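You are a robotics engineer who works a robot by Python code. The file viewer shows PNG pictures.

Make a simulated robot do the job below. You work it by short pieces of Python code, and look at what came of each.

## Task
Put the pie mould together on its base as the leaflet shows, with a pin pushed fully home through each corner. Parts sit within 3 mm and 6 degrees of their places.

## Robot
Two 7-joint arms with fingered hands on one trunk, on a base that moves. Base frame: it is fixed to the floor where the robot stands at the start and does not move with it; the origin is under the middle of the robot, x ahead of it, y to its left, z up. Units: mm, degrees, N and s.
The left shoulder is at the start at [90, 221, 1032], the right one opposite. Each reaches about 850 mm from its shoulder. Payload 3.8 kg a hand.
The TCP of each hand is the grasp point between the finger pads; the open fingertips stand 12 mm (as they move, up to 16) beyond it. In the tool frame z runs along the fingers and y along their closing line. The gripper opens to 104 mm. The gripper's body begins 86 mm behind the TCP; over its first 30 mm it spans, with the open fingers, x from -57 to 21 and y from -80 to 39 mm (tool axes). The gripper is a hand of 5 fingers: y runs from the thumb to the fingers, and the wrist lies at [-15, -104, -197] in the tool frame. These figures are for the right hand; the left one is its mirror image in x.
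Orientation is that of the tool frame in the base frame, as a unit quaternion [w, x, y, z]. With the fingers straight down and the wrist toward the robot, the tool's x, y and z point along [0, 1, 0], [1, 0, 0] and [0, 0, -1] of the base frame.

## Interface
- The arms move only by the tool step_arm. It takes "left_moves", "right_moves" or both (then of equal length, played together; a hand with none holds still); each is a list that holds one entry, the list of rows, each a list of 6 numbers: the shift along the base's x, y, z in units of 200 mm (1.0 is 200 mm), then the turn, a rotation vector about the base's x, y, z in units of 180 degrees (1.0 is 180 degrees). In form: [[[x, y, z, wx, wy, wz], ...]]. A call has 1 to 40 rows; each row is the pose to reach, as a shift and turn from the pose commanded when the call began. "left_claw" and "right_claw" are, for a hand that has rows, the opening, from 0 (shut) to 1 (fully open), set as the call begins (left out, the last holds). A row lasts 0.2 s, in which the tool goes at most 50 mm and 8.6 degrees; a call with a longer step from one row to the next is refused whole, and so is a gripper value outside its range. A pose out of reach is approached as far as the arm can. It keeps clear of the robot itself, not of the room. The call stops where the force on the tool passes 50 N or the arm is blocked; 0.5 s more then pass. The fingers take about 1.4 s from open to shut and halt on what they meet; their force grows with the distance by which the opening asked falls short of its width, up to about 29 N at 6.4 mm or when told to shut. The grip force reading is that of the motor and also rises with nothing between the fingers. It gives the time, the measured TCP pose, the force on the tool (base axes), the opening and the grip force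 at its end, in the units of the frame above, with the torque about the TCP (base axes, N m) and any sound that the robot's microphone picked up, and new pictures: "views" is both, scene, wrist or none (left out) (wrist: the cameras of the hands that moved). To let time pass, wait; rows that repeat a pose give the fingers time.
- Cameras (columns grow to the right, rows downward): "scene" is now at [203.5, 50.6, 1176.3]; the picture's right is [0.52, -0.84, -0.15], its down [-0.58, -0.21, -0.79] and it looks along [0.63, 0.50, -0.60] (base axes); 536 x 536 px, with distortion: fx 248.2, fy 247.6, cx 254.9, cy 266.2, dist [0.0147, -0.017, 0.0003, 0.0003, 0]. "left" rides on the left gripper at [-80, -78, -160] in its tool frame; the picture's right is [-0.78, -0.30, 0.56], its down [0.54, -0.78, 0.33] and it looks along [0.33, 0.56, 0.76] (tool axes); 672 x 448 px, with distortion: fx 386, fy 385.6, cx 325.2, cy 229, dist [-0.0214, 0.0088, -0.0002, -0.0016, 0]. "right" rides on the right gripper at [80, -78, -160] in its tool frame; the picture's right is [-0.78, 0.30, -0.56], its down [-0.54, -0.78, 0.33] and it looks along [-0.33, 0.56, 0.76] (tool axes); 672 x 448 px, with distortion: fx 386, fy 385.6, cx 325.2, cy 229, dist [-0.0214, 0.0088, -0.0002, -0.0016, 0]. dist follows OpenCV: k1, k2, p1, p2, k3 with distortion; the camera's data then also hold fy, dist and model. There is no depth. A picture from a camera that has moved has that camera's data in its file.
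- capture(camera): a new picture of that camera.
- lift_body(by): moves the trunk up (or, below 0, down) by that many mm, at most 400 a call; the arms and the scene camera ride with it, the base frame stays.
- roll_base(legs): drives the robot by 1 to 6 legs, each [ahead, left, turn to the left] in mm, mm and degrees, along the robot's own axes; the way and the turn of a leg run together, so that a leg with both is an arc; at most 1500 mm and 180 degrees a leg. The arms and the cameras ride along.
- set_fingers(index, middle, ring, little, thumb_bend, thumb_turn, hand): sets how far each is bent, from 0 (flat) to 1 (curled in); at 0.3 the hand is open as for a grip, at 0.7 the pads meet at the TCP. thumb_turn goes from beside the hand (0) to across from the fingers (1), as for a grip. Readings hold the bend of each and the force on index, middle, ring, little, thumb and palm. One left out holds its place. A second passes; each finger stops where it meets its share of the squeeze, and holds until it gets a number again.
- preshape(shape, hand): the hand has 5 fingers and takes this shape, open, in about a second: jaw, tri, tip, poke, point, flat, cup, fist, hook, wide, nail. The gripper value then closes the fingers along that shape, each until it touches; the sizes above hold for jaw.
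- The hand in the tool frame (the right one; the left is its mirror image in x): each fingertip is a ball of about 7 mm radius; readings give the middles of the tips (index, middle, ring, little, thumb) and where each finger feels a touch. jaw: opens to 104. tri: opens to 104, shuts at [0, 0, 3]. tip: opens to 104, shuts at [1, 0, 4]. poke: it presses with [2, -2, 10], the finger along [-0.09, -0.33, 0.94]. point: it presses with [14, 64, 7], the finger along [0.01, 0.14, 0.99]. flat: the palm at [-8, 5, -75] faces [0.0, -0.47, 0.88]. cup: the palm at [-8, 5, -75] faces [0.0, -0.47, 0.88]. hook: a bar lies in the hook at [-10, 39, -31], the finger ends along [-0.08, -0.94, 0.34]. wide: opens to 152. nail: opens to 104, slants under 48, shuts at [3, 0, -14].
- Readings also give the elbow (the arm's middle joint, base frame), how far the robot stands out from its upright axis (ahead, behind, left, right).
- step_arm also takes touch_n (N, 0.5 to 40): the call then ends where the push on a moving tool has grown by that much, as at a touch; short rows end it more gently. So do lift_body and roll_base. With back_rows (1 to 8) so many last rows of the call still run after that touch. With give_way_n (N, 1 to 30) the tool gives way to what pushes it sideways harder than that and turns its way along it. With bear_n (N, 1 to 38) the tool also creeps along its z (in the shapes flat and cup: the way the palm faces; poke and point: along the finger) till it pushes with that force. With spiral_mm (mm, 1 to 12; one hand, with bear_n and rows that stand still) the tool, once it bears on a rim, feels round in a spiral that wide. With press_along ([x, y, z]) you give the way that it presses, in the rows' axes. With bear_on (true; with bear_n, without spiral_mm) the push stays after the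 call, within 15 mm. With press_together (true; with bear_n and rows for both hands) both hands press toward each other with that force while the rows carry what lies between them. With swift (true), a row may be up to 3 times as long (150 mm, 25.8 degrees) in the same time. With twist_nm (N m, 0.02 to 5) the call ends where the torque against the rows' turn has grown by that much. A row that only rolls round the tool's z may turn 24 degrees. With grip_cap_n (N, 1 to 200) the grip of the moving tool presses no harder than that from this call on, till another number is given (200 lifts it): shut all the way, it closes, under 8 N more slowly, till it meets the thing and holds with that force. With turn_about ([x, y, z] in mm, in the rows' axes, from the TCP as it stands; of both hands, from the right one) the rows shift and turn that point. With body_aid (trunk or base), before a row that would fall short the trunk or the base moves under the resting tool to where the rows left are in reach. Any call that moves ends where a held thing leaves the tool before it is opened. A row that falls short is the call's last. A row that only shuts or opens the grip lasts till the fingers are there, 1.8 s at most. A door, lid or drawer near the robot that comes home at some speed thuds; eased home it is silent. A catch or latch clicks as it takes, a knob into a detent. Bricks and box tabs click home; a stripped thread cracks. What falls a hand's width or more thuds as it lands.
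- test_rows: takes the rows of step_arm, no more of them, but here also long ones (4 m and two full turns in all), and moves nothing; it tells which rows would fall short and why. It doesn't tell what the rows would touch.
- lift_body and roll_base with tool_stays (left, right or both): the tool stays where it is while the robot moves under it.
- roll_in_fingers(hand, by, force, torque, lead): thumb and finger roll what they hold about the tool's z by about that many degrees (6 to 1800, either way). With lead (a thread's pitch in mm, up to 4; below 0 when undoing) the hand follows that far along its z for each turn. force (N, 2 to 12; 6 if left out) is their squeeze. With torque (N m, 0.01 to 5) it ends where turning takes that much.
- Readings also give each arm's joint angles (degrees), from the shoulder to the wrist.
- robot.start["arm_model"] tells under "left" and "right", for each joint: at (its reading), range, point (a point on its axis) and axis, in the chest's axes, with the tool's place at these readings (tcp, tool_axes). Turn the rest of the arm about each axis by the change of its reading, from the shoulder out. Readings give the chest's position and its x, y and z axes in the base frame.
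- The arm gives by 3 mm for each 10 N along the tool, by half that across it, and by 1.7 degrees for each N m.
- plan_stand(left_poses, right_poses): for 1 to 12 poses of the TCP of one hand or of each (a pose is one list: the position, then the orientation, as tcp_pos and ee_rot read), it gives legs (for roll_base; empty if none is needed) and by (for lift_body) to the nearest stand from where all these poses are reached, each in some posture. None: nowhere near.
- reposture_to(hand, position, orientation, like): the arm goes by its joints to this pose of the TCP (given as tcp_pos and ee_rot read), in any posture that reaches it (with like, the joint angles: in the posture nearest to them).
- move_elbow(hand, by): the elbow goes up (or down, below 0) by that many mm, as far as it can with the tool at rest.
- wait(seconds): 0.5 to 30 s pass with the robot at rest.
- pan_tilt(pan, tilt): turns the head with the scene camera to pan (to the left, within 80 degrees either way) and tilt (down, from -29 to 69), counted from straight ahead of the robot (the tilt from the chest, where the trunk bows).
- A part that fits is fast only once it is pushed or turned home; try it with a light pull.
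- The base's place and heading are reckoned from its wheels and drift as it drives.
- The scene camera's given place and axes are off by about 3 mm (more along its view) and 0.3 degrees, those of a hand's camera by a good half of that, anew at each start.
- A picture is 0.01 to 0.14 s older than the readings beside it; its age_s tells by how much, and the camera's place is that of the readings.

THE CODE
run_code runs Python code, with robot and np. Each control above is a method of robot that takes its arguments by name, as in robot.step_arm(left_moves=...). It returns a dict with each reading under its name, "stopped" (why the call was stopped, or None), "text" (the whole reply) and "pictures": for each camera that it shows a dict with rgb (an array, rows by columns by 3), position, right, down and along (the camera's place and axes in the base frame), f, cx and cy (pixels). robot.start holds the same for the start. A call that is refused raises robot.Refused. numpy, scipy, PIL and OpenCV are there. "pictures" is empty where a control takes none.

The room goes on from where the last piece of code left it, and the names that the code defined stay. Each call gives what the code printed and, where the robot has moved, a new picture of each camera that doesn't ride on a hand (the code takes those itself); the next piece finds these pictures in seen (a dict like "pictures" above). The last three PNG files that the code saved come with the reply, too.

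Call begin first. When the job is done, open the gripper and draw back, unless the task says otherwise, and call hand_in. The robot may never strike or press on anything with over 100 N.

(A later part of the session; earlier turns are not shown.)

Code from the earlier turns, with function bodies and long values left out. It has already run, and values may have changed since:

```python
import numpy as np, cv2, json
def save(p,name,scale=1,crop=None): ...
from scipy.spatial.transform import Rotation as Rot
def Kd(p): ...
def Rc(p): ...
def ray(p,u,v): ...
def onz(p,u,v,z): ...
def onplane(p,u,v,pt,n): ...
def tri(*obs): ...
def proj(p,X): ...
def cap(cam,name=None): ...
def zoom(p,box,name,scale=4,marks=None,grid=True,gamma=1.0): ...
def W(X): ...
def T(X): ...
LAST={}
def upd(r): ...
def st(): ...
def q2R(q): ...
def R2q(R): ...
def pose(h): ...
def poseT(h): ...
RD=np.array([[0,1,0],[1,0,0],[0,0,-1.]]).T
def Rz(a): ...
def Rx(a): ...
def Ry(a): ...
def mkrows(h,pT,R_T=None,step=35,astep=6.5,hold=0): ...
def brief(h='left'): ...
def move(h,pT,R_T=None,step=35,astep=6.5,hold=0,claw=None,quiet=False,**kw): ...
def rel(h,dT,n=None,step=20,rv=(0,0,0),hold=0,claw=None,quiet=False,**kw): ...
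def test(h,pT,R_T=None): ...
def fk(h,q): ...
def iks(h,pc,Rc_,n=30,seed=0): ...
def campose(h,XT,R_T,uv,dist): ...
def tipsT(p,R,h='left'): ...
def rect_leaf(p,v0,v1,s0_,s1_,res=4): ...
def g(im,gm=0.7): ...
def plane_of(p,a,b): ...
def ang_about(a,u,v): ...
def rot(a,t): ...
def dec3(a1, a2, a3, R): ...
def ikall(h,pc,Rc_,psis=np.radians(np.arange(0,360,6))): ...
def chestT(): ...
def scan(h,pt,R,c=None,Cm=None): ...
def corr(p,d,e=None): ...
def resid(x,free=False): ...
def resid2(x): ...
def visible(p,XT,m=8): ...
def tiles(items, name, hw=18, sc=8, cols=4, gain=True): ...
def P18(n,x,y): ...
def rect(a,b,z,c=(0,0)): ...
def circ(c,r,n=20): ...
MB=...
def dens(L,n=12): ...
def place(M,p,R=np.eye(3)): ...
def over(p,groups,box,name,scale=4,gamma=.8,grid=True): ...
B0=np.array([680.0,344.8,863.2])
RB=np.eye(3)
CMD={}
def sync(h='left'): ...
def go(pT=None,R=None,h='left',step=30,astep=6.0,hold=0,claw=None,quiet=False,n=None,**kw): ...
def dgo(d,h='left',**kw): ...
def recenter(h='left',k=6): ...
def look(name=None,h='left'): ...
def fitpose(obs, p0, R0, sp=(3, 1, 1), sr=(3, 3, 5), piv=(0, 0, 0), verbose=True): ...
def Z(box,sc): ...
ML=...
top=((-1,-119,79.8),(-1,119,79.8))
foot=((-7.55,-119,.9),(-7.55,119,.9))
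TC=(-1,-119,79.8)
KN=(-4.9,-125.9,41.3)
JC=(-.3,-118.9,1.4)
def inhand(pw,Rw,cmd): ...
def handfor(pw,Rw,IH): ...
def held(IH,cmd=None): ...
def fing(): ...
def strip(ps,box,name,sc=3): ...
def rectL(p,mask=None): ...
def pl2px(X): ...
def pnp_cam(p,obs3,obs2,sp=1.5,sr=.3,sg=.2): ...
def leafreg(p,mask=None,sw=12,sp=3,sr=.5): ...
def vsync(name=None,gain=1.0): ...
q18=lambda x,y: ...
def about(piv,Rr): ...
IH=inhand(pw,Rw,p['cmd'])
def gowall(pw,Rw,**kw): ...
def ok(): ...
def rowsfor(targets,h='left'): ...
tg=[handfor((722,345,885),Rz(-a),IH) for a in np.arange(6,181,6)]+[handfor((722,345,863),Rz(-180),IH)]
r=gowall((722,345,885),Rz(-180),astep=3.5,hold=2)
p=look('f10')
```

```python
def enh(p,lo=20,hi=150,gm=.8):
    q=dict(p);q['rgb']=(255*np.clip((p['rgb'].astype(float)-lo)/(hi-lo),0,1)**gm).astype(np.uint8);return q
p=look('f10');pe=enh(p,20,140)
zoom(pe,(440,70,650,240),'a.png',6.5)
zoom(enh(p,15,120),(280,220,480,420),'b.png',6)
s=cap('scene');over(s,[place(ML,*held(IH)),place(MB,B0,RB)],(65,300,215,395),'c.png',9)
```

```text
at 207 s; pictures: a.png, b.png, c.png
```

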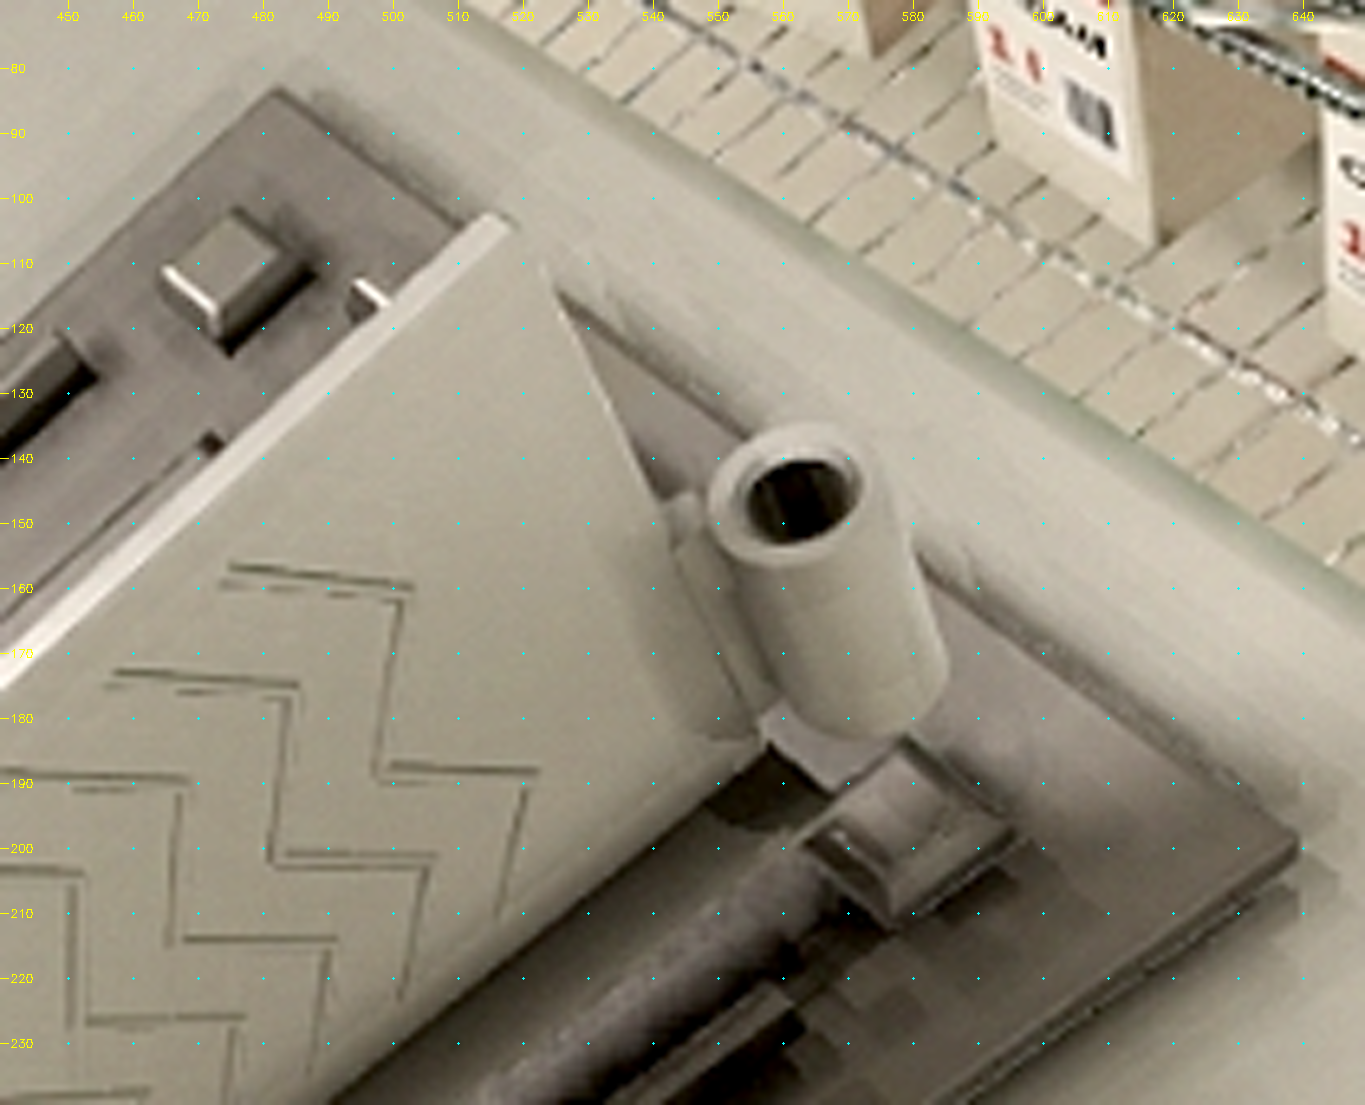

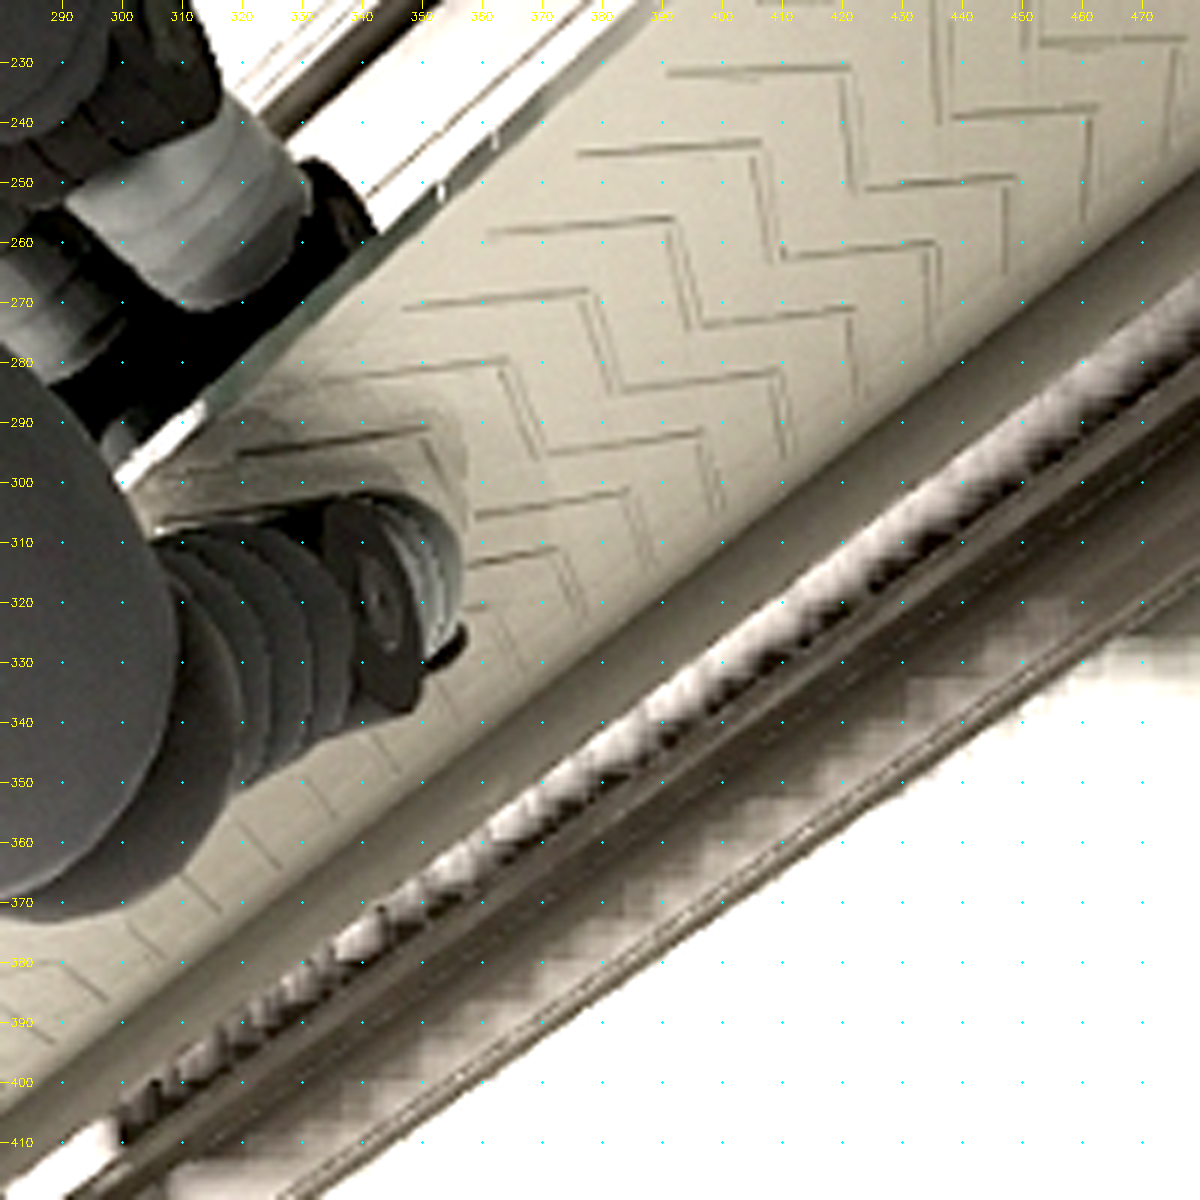

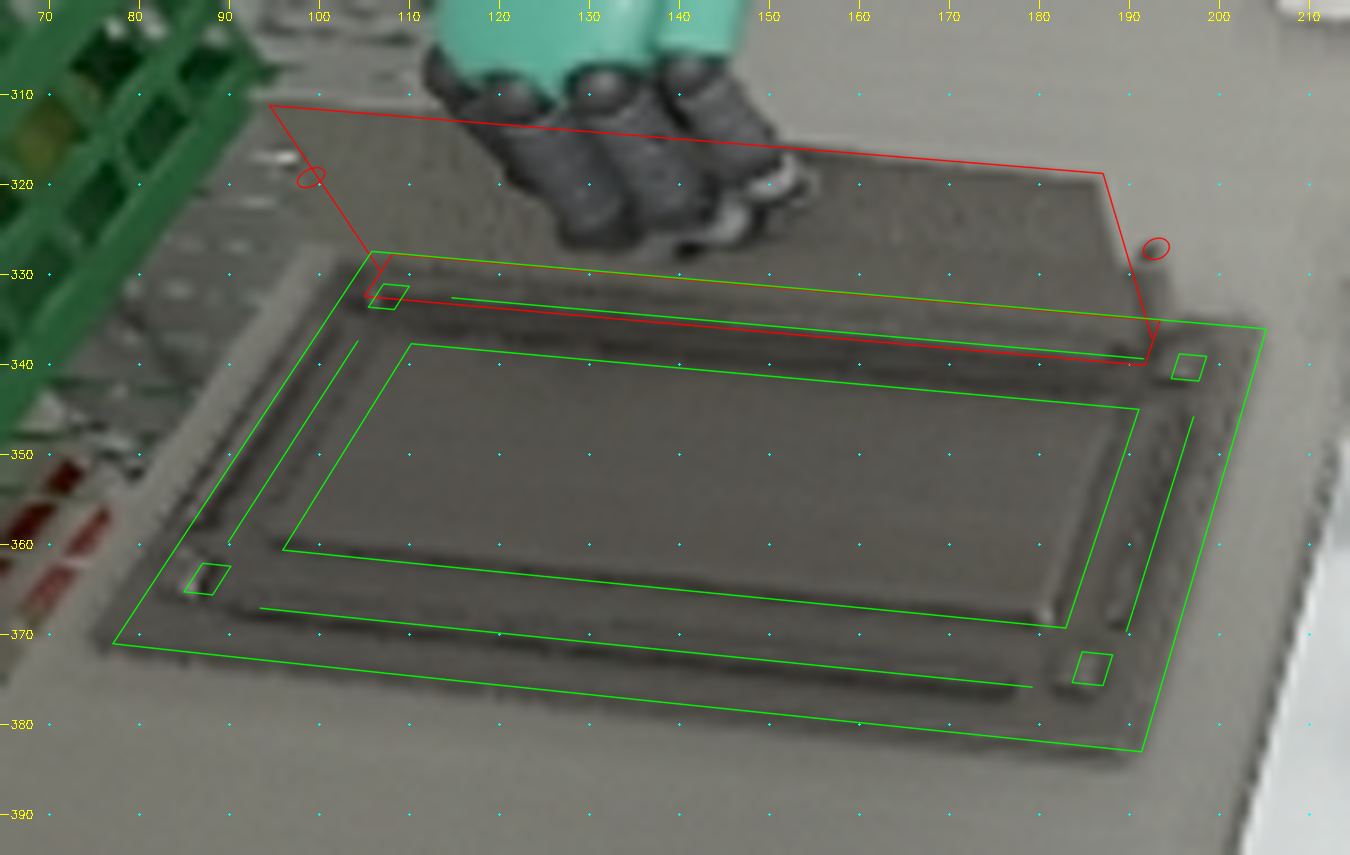

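```python
za=Z((440,70),6.5);zb=Z((280,220),6)
junc=((-.3,-119,1.4),(-.3,119,1.4))
def Lb(u,zz=0): return ((u,-100,zz),(u,100,zz))
obB=[(p,'p',(-64.2,144.2,0),(482.3,83),.6),(p,'p',(64.2,144.2,0),(639.5,198.5),.8),(p,'p',(-46,126,4.7),(474,109.3),.6),(p,'p',(-40,120,0),(475,124.5),.6),(p,'p',(-40,132,0),(488.5,111.5),.6),
(p,'p',(52,120,0),(577,212.5),.6),(p,'p',(52,132,0),(595.5,197.7),.6),(p,'p',(40,120,0),(562.5,199),.8),(p,'p',(-50.4,109.5,0),(454.7,127.5),.6),(p,'l',Lb(64.0),zb(285,1192)),(p,'l',Lb(64.0),zb(1195,565)),(p,'l',Lb(64.0),za(940,1097)),(p,'l',Lb(-50.4),zb(290,137))]
Bp,BR=fitpose(obB,B0,RB,sp=(3,3,1.5),sr=(.25,.25,.6));print(Bp,Rot.from_matrix(BR).as_euler('ZYX',degrees=True))
ob=[(p,'p',TC,(518.3,104.6)),(p,'p',KN,(561.6,145.4)),(p,'p',JC,(557.3,184.3),.8),(p,'l',top,zb(215,405)),(p,'l',top,zb(640,25)),(p,'l',foot,zb(0,1185),.6),(p,'l',foot,zb(1195,275),.6),(p,'l',junc,zb(0,1115),1),(p,'l',junc,za(330,1100),1)]
pw0,Rw0=held(IH,p['cmd'])
pw,Rw=fitpose(ob,pw0,Rw0,sp=(.7,.5,.5),sr=(1,2,2),piv=(0,0,57));print(pw,Rot.from_matrix(Rw).as_euler('ZYX',degrees=True))
IH=inhand(pw,Rw,p['cmd'])
print('wall in base',BR.T@(pw-Bp),Rot.from_matrix(BR.T@Rw).as_euler('ZYX',degrees=True))
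over(pe,[place(ML,pw,Rw),place(MB,Bp,BR)],(280,70,660,420),'a.png',3.5)
gowall(Bp+BR@[42,0,8.5],BR@Rz(180),step=4,hold=2,touch_n=3);fing()
p=look('f11');over(enh(p,15,130),[place(ML,*held(IH)),place(MB,Bp,BR)],(280,50,660,420),'b.png',3.5)
```

```text
dx [0.44, -0.17, 0.9, -0.07, -0.09, -0.41] sd [0.3, 0.17, 0.65, 0.19, 0.22, 0.1] res [-0.8, -1.9, -1.2, -0.3, 0.8, 1.2, -0.0, -0.0, 1.2, 0.3, 1.0, 1.9, 3.4, 1.9, -1.6, 0.5, -0.8, -0.0, -1.7, 2.7, 2.5, -0.1]
[680.4 344.6 864.1] [-0.4 -0.1 -0.1]
dx [1.55, -0.69, -0.74, 1.03, 0.4, -0.23] sd [0.3, 0.17, 0.44, 0.22, 0.21, 0.14] res [0.2, -0.2, 0.4, -0.4, -0.3, 1.7, -0.1, -0.5, 0.4, -1.2, -0.7, -0.1]
[723.1 345.3 884.3] [179.8  -0.4  -1. ]
wall in base [42.7  1.  20.1] [-179.8   -0.5   -1.1]
left pT [718.7 347.7 930.2] ypr [172.   -1.3   4.9] F [-0.5  0.9 -1.5] M [  3.  10. -20.] w 0.0 gf 9.6 elbowT [ 525.5  434.9 1215.7] q [47.5, 62.6, -60.6, 75.3, 89.0, -111.3, -164.9] stopped: None
    err [-0.41, 0.95, -0.17, 0.18, 0.29, -0.17] meanF [-0.2  0.2 -1.5]
   tips [[-6.0, 4.6, 2.5], [11.5, 2.5, 4.3], [28.1, 0.8, -0.1], [42.2, 0.5, -13.2], [-0.5, -9.4, 3.1]] F [5.3, 2.4, 0.9, 0.1, 8.4, 0.1] w 0.0 bend [0.71, 0.71, 0.71, 0.72, 0.69, 1.0]
at 208 s; pictures: scene, a.png, b.png
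```

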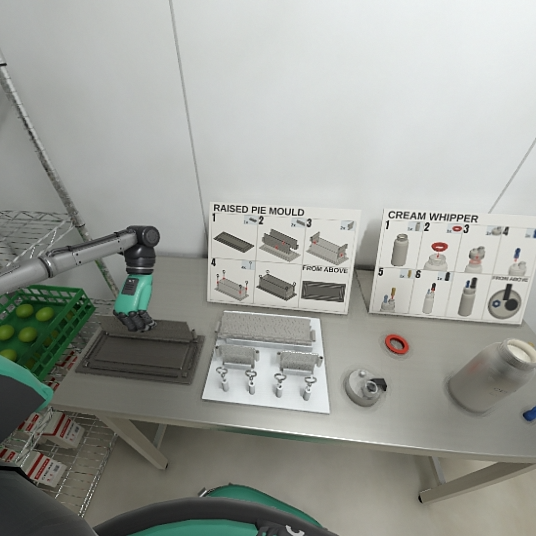

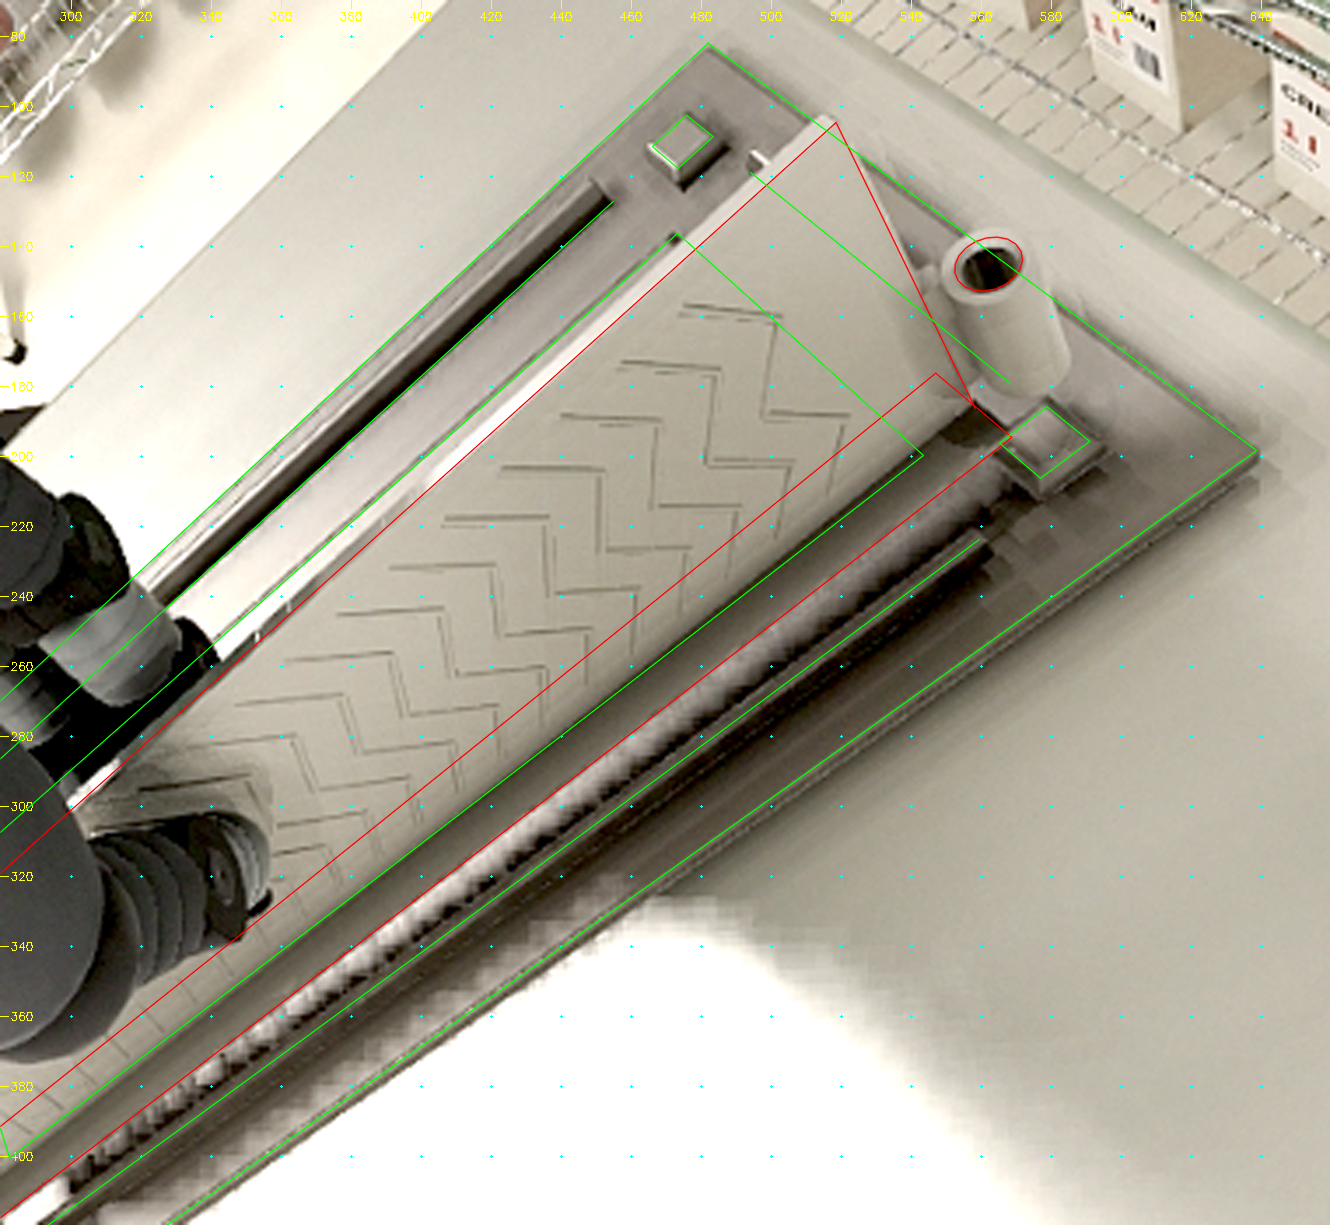

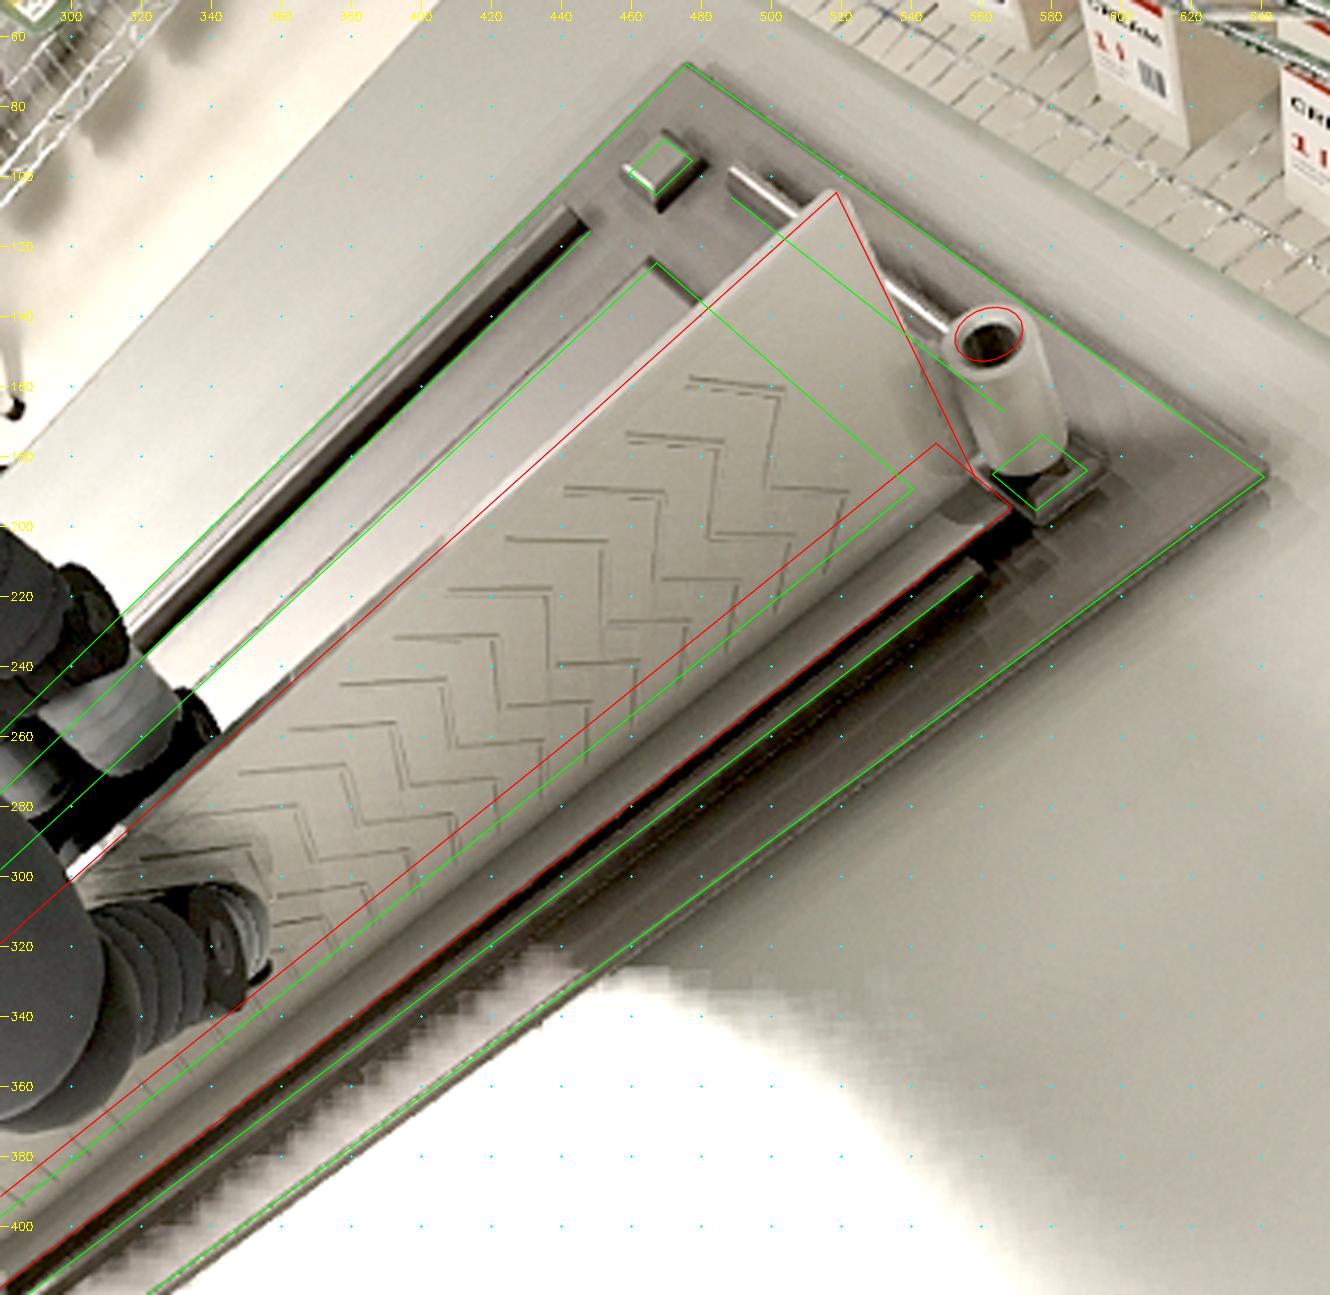

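```python
Bp=Bp+[0,0.6,0]
gowall(Bp+BR@[42,0,3.5],BR@Rz(180),step=1.5,hold=2,touch_n=3);fing()
gowall(Bp+BR@[42,0,0.5],BR@Rz(180),step=1,hold=3,touch_n=3);fing()
p=look('f12');over(enh(p,15,130),[place(ML,*held(IH)),place(MB,Bp,BR)],(280,50,660,420),'a.png',3.5)
```

```text
left pT [720.  347.7 926. ] ypr [172.   -1.3   4.9] F [ 0.1  0.4 -2.4] M [ -1.  63. -30.] w 0.0 gf 10.3 elbowT [ 527.1  435.1 1212. ] q [47.2, 62.3, -60.8, 74.7, 88.7, -110.9, -165.4] stopped: None
    err [0.94, 0.36, 0.63, 0.18, 0.29, -0.17] meanF [ 0.1  0.  -1.8]
   tips [[-6.0, 4.6, 2.5], [11.5, 2.5, 4.3], [28.1, 0.8, -0.1], [42.2, 0.5, -13.2], [-0.5, -9.4, 3.1]] F [5.3, 2.4, 0.9, 0.0, 8.5, 0.0] w 0.0 bend [0.71, 0.71, 0.71, 0.72, 0.69, 1.0]
left pT [719.5 346.6 923.1] ypr [172.   -1.3   4.9] F [-1.   0.2 -0.8] M [28. 23.  0.] w 0.0 gf 9.8 elbowT [ 528.3  429.5 1211. ] q [47.1, 62.0, -60.9, 74.1, 88.4, -110.6, -165.6] stopped: None
    err [0.36, -0.82, 0.73, 0.18, 0.29, -0.17] meanF [-0.4 -0.4 -0.7]
   tips [[-6.0, 4.6, 2.5], [11.5, 2.5, 4.3], [28.1, 0.2, 0.2], [42.2, 0.5, -13.2], [-0.5, -9.4, 3.1]] F [6.2, 2.1, 0.8, 0.0, 8.8, 0.0] w 0.0 bend [0.71, 0.71, 0.71, 0.72, 0.69, 1.0]
at 211 s; pictures: scene, a.png
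```

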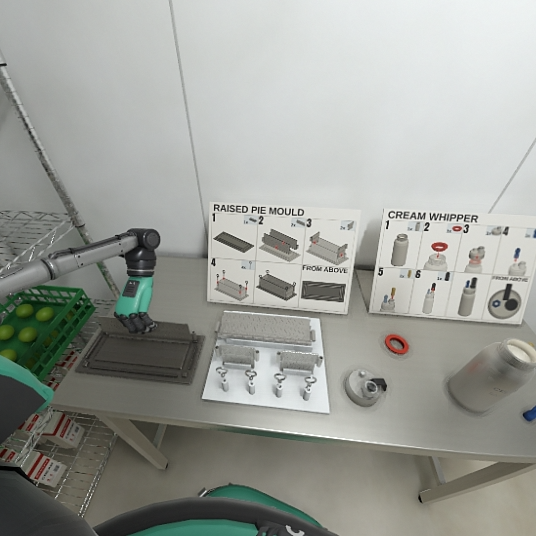

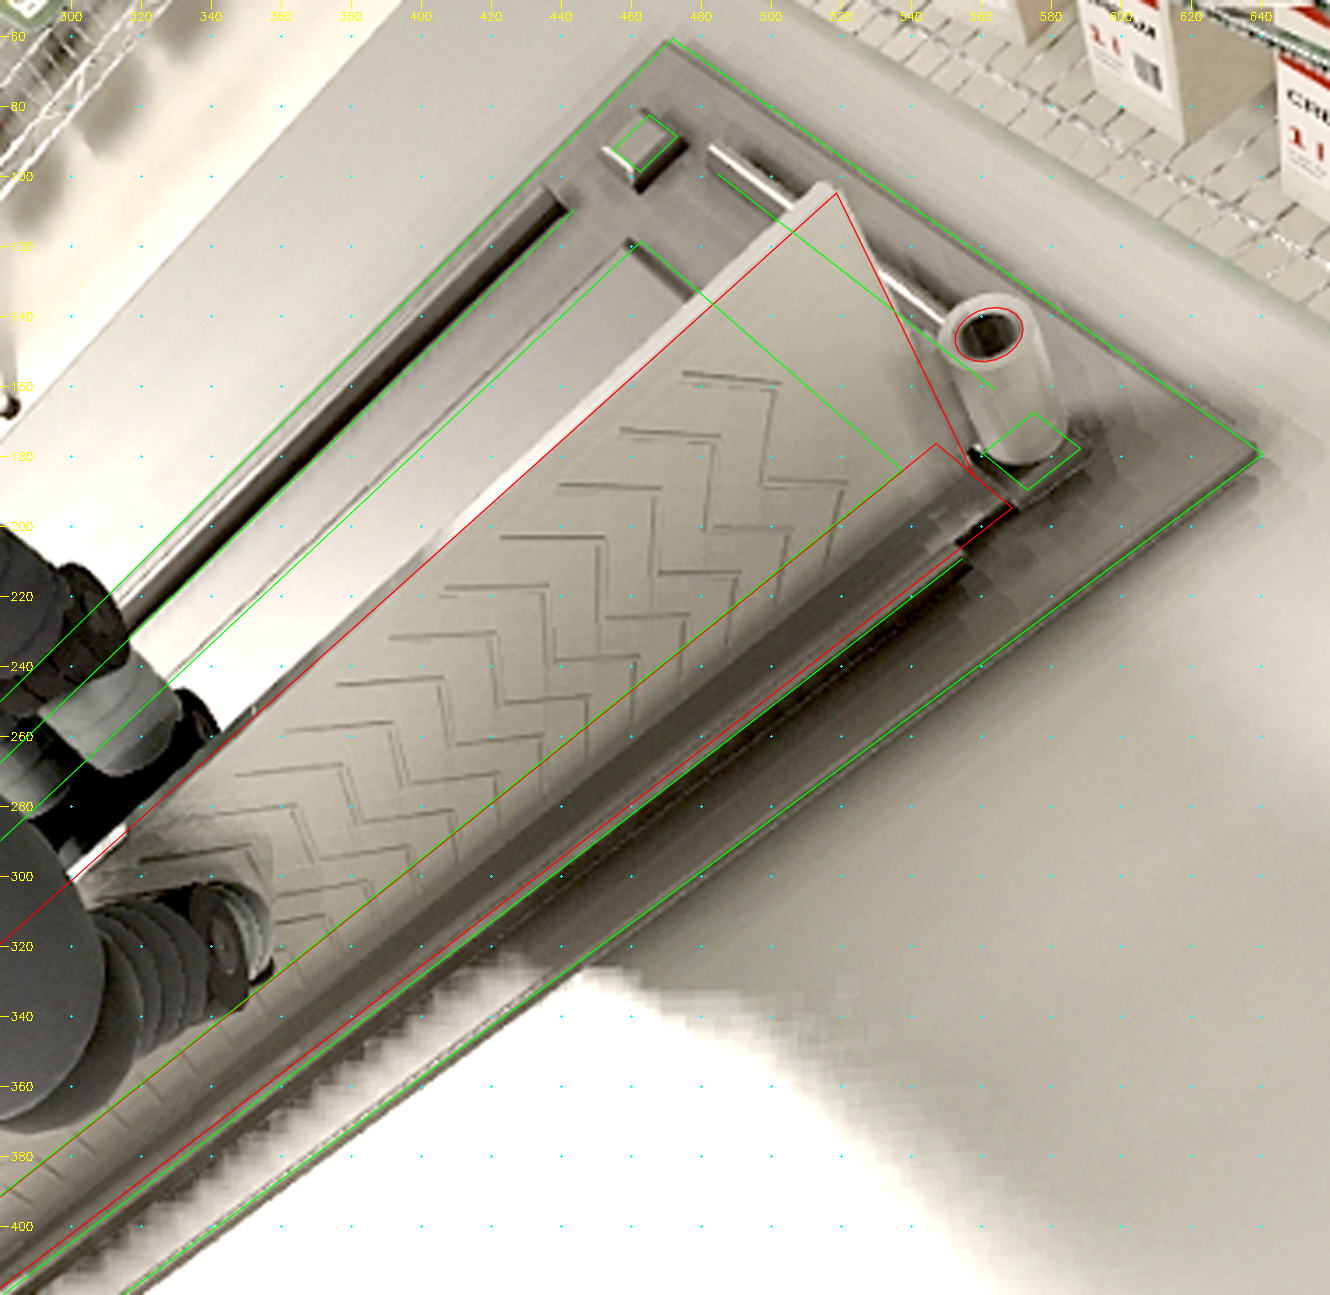

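```python
dgo((0,-0.3,-1.0),hold=4,touch_n=4);fing()
dgo((0,0,-1.0),hold=4,touch_n=4);fing()
p=look('f13');zoom(enh(p,15,130),(500,120,620,240),'a.png',9)
```

```text
left pT [719.  346.3 922.8] ypr [172.2  -1.3   4.9] F [-1.8  0.2 -0.7] M [-7. 13.  0.] w 0.0 gf 9.5 elbowT [ 528.3  429.5 1211. ] q [47.1, 62.0, -60.8, 74.2, 88.4, -110.6, -165.6] stopped: None
    err [-0.05, -0.81, 1.43, 0.18, 0.3, -0.01] meanF [0.2 0.8 0.7]
   tips [[-6.0, 4.6, 2.5], [11.5, 2.5, 4.3], [28.1, 0.2, 0.2], [42.2, 0.5, -13.2], [-0.5, -9.4, 3.1]] F [6.4, 2.1, 0.7, 0.0, 8.6, 0.0] w 0.0 bend [0.71, 0.71, 0.72, 0.72, 0.68, 1.0]
left pT [719.  346.4 922.6] ypr [172.2  -1.2   4.9] F [-0.   0.5  3.3] M [ 3. 10. 60.] w 0.0 gf 10.4 elbowT [ 528.3  429.5 1211. ] q [47.0, 62.0, -60.8, 74.1, 88.4, -110.5, -165.6] stopped: None
    err [-0.11, -0.69, 2.23, 0.09, 0.24, -0.01] meanF [-0.6  0.4  2.8]
   tips [[-6.0, 4.6, 2.5], [11.5, 2.5, 4.3], [28.1, 0.2, 0.2], [42.2, 0.5, -13.2], [-0.5, -9.4, 3.1]] F [6.7, 2.2, 0.8, 0.0, 9.5, 0.0] w 0.0 bend [0.71, 0.71, 0.72, 0.72, 0.69, 1.0]
at 213 s; pictures: scene, a.png
```

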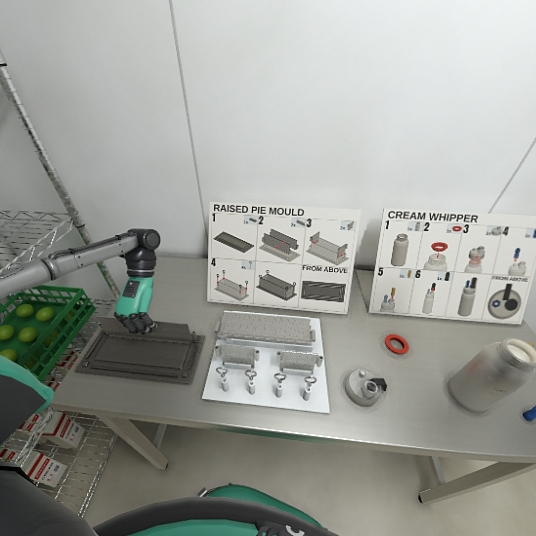

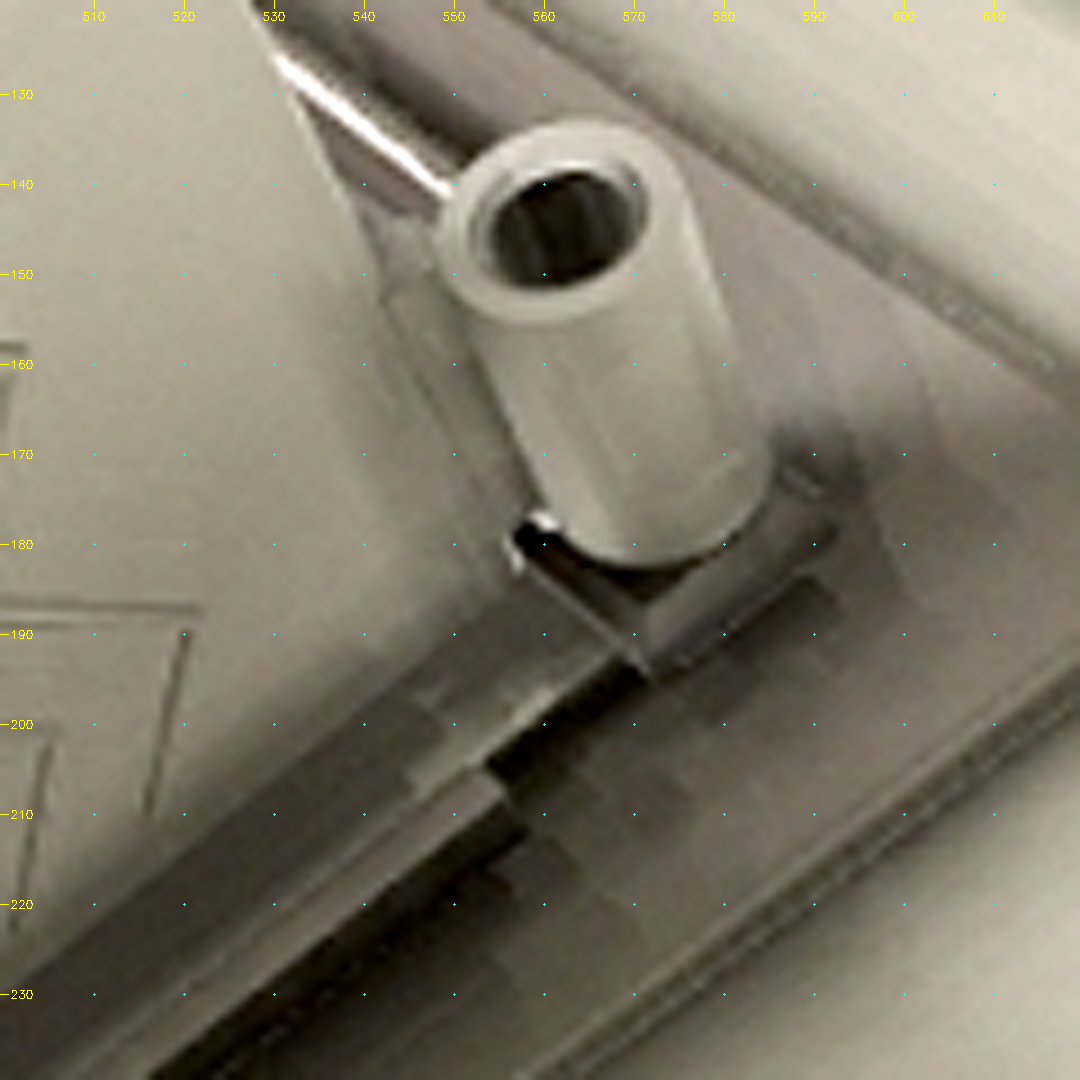

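```python
dgo((0,0,0.7),hold=1,quiet=True)
go(claw=0.13,hold=8);fing()
p2=look('f14');strip([enh(p,15,130),enh(p2,15,130)],(470,80,620,240),'a.png',5.2)
over(enh(p2,15,130),[place(ML,Bp+BR@[42,0,0],BR@Rz(180)),place(MB,Bp,BR)],(280,50,660,420),'b.png',3.5)
```

```text
left pT [718.5 347.8 920.6] ypr [172.   -1.3   5. ] F [-0.7  0.2 -0.3] M [  3.  10. -20.] w 10.6 gf 0.1 elbowT [ 528.3  429.5 1211. ] q [47.0, 61.9, -60.9, 74.1, 88.4, -110.5, -165.7] stopped: None
    err [-0.62, 0.72, -0.47, 0.02, 0.33, -0.17] meanF [-0.1  0.2  0.2]
   tips [[-5.5, 12.8, 4.1], [11.0, 14.5, 4.3], [27.6, 15.7, 0.2], [42.2, 15.6, -12.5], [-0.3, -14.6, 3.1]] F [0.1, 0.1, 0.0, 0.0, 0.0, 0.1] w 10.6 bend [0.65, 0.64, 0.65, 0.65, 0.66, 1.0]
at 217 s; pictures: scene, a.png, b.png
```

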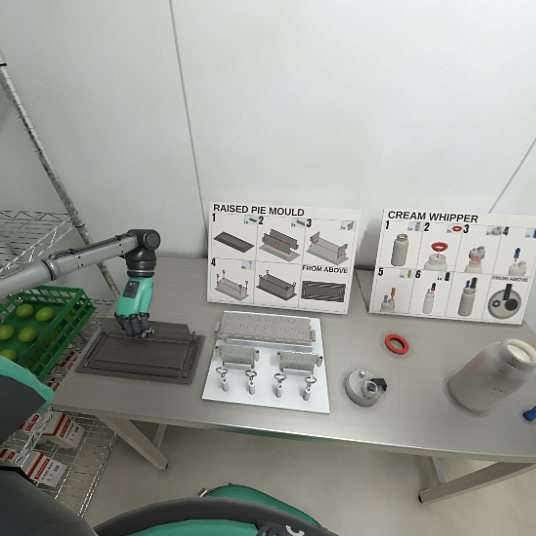

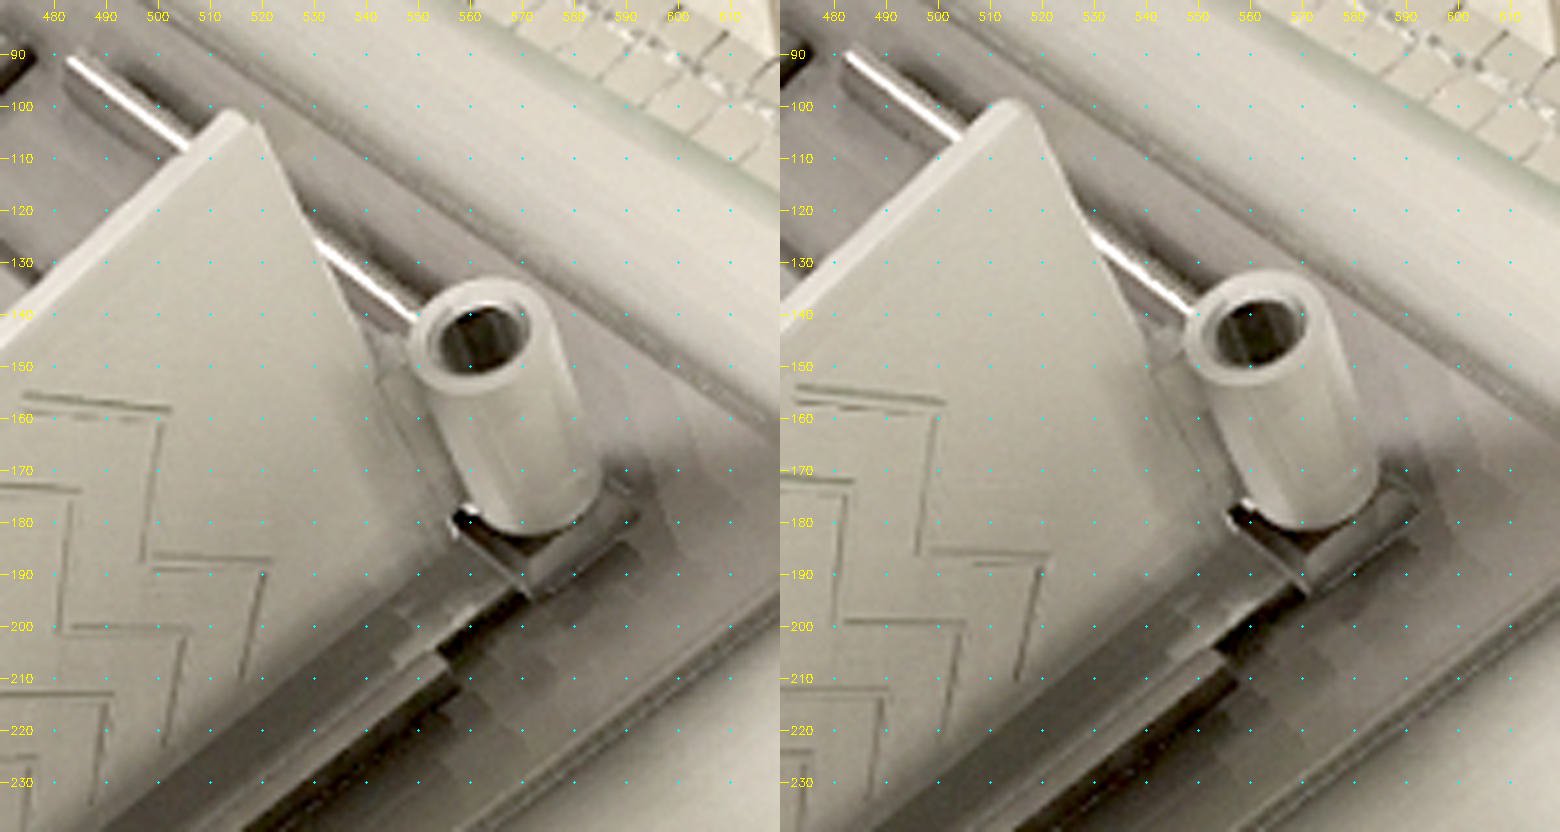

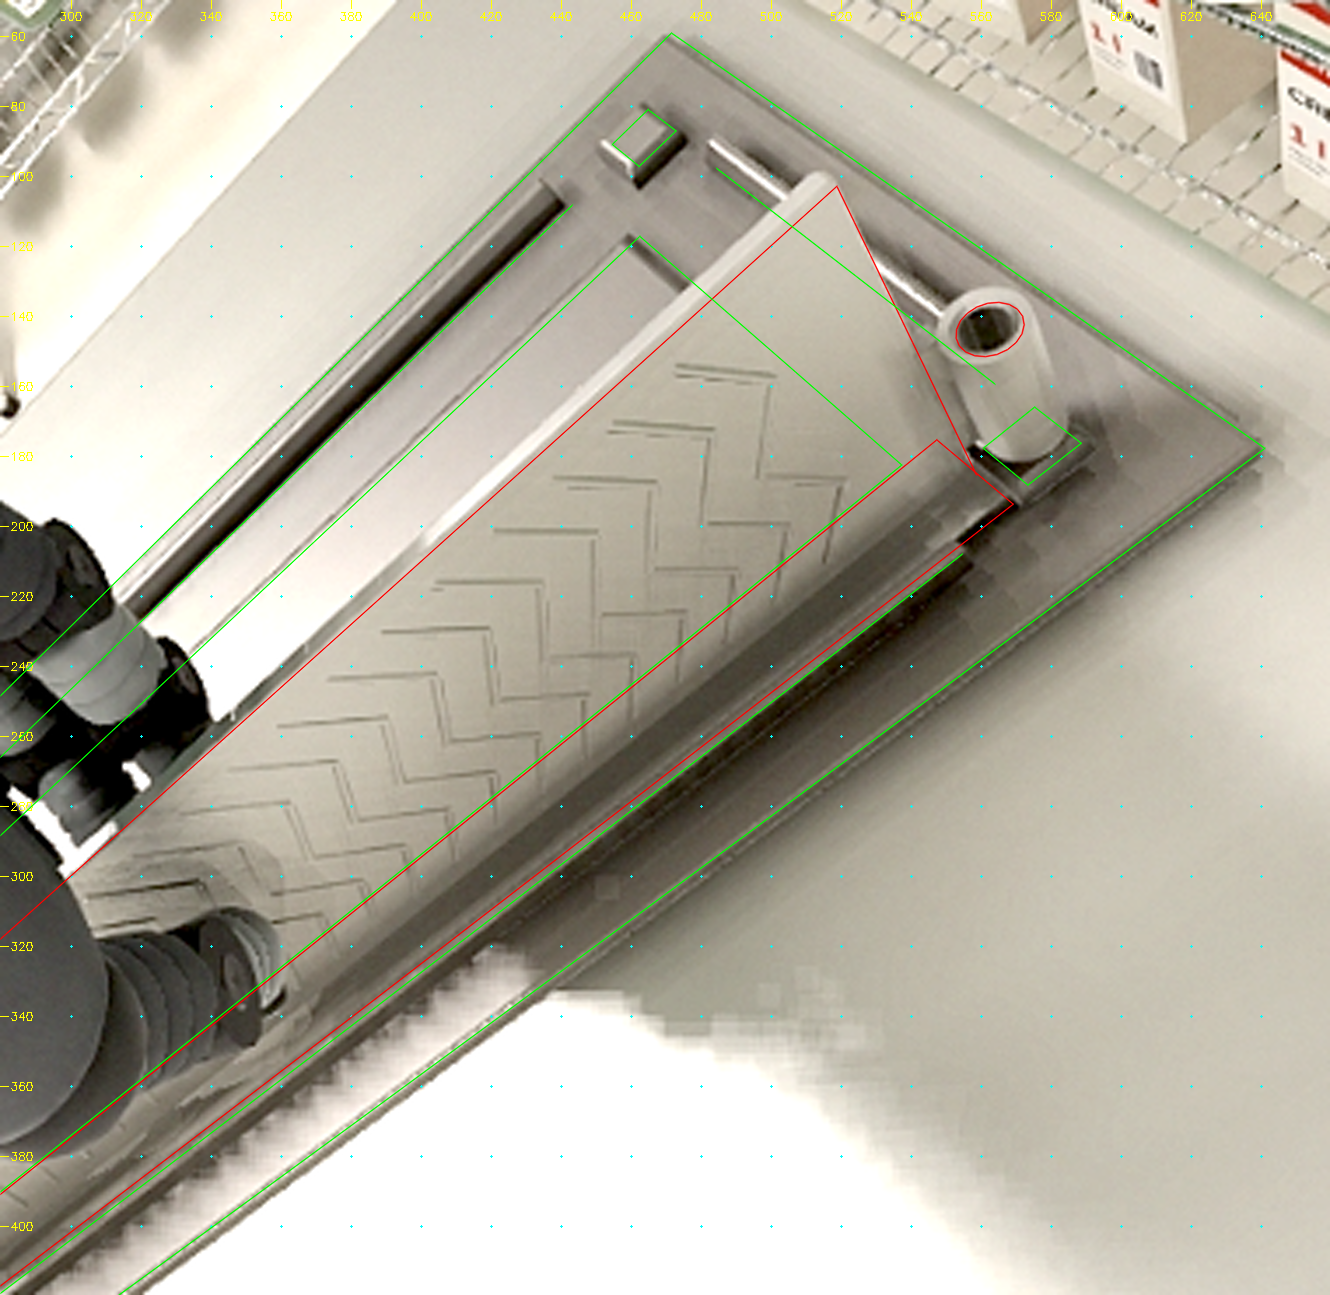

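```python
go(claw=0.3,hold=3,quiet=True)
dgo((0,0,35),step=7,touch_n=3);dgo((0,0,45),step=15)
go((715,345,1000),Rz(-140)@RD,quiet=True)
go((700,380,1000),Rz(-90)@RD);p=look('i0')
FW=place(ML,B0+[42,0,0],Rz(180))
over(enh(p,15,170),[FW,place(MB,B0,RB)],(330,100,672,448),'a.png',3.5)
go((740,345,1010),Rz(-40)@RD,quiet=True)
go((760,300,1010),Rz(0)@RD);p=look('i1')
over(enh(p,15,170),[FW,place(MB,B0,RB)],(330,100,672,448),'b.png',3.5)
```

```text
left pT [717.8 348.2 955.9] ypr [172.3  -1.3   5. ] F [ 0.1 -0.8  0. ] M [ 15.  16. -10.] w 28.6 gf 0.1 elbowT [ 522.4  439.2 1226.8] q [48.4, 64.6, -59.0, 78.4, 90.4, -114.0, -163.2] stopped: None
    err [-1.32, 1.15, -0.17, 0.03, 0.34, 0.15] meanF 
left pT [719.  347.7 999.4] ypr [172.1  -1.3   4.9] F [ 0.1 -0.8  0.9] M [15. 16. 20.] w 28.6 gf 0.1 elbowT [ 522.9  449.6 1251.6] q [60.6, 68.9, -69.7, 82.1, 97.3, -115.4, -161.0] stopped: None
    err [-0.11, 0.67, -1.67, 0.18, 0.29, -0.1] meanF 
left pT [ 698.7  380.  1000. ] ypr [-90.2   0.   -0.2] F [-0.6 -0.2  0.1] M [ 16. -15.   0.] w 28.6 gf 0.1 elbowT [ 417.9  511.6 1327.7] q [44.4, 98.1, -67.9, 94.3, 135.3, -64.8, -97.3] stopped: None
    err [-1.29, -0.02, -0.0, 0.03, 0.23, -0.18] meanF 
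left pT [ 760.1  301.7 1010. ] ypr [ 0.  -0.1 -0.1] F [ 0.1 -0.1  0.7] M [  3.  10. -10.] w 28.6 gf 0.1 elbowT [ 419.5  509.5 1341.4] q [34.8, 98.0, -57.1, 125.0, 45.4, -45.4, 66.0] stopped: None
    err [0.12, 1.72, -0.0, -0.09, -0.07, 0.05] meanF
at 230 s; pictures: scene, a.png, b.png
```

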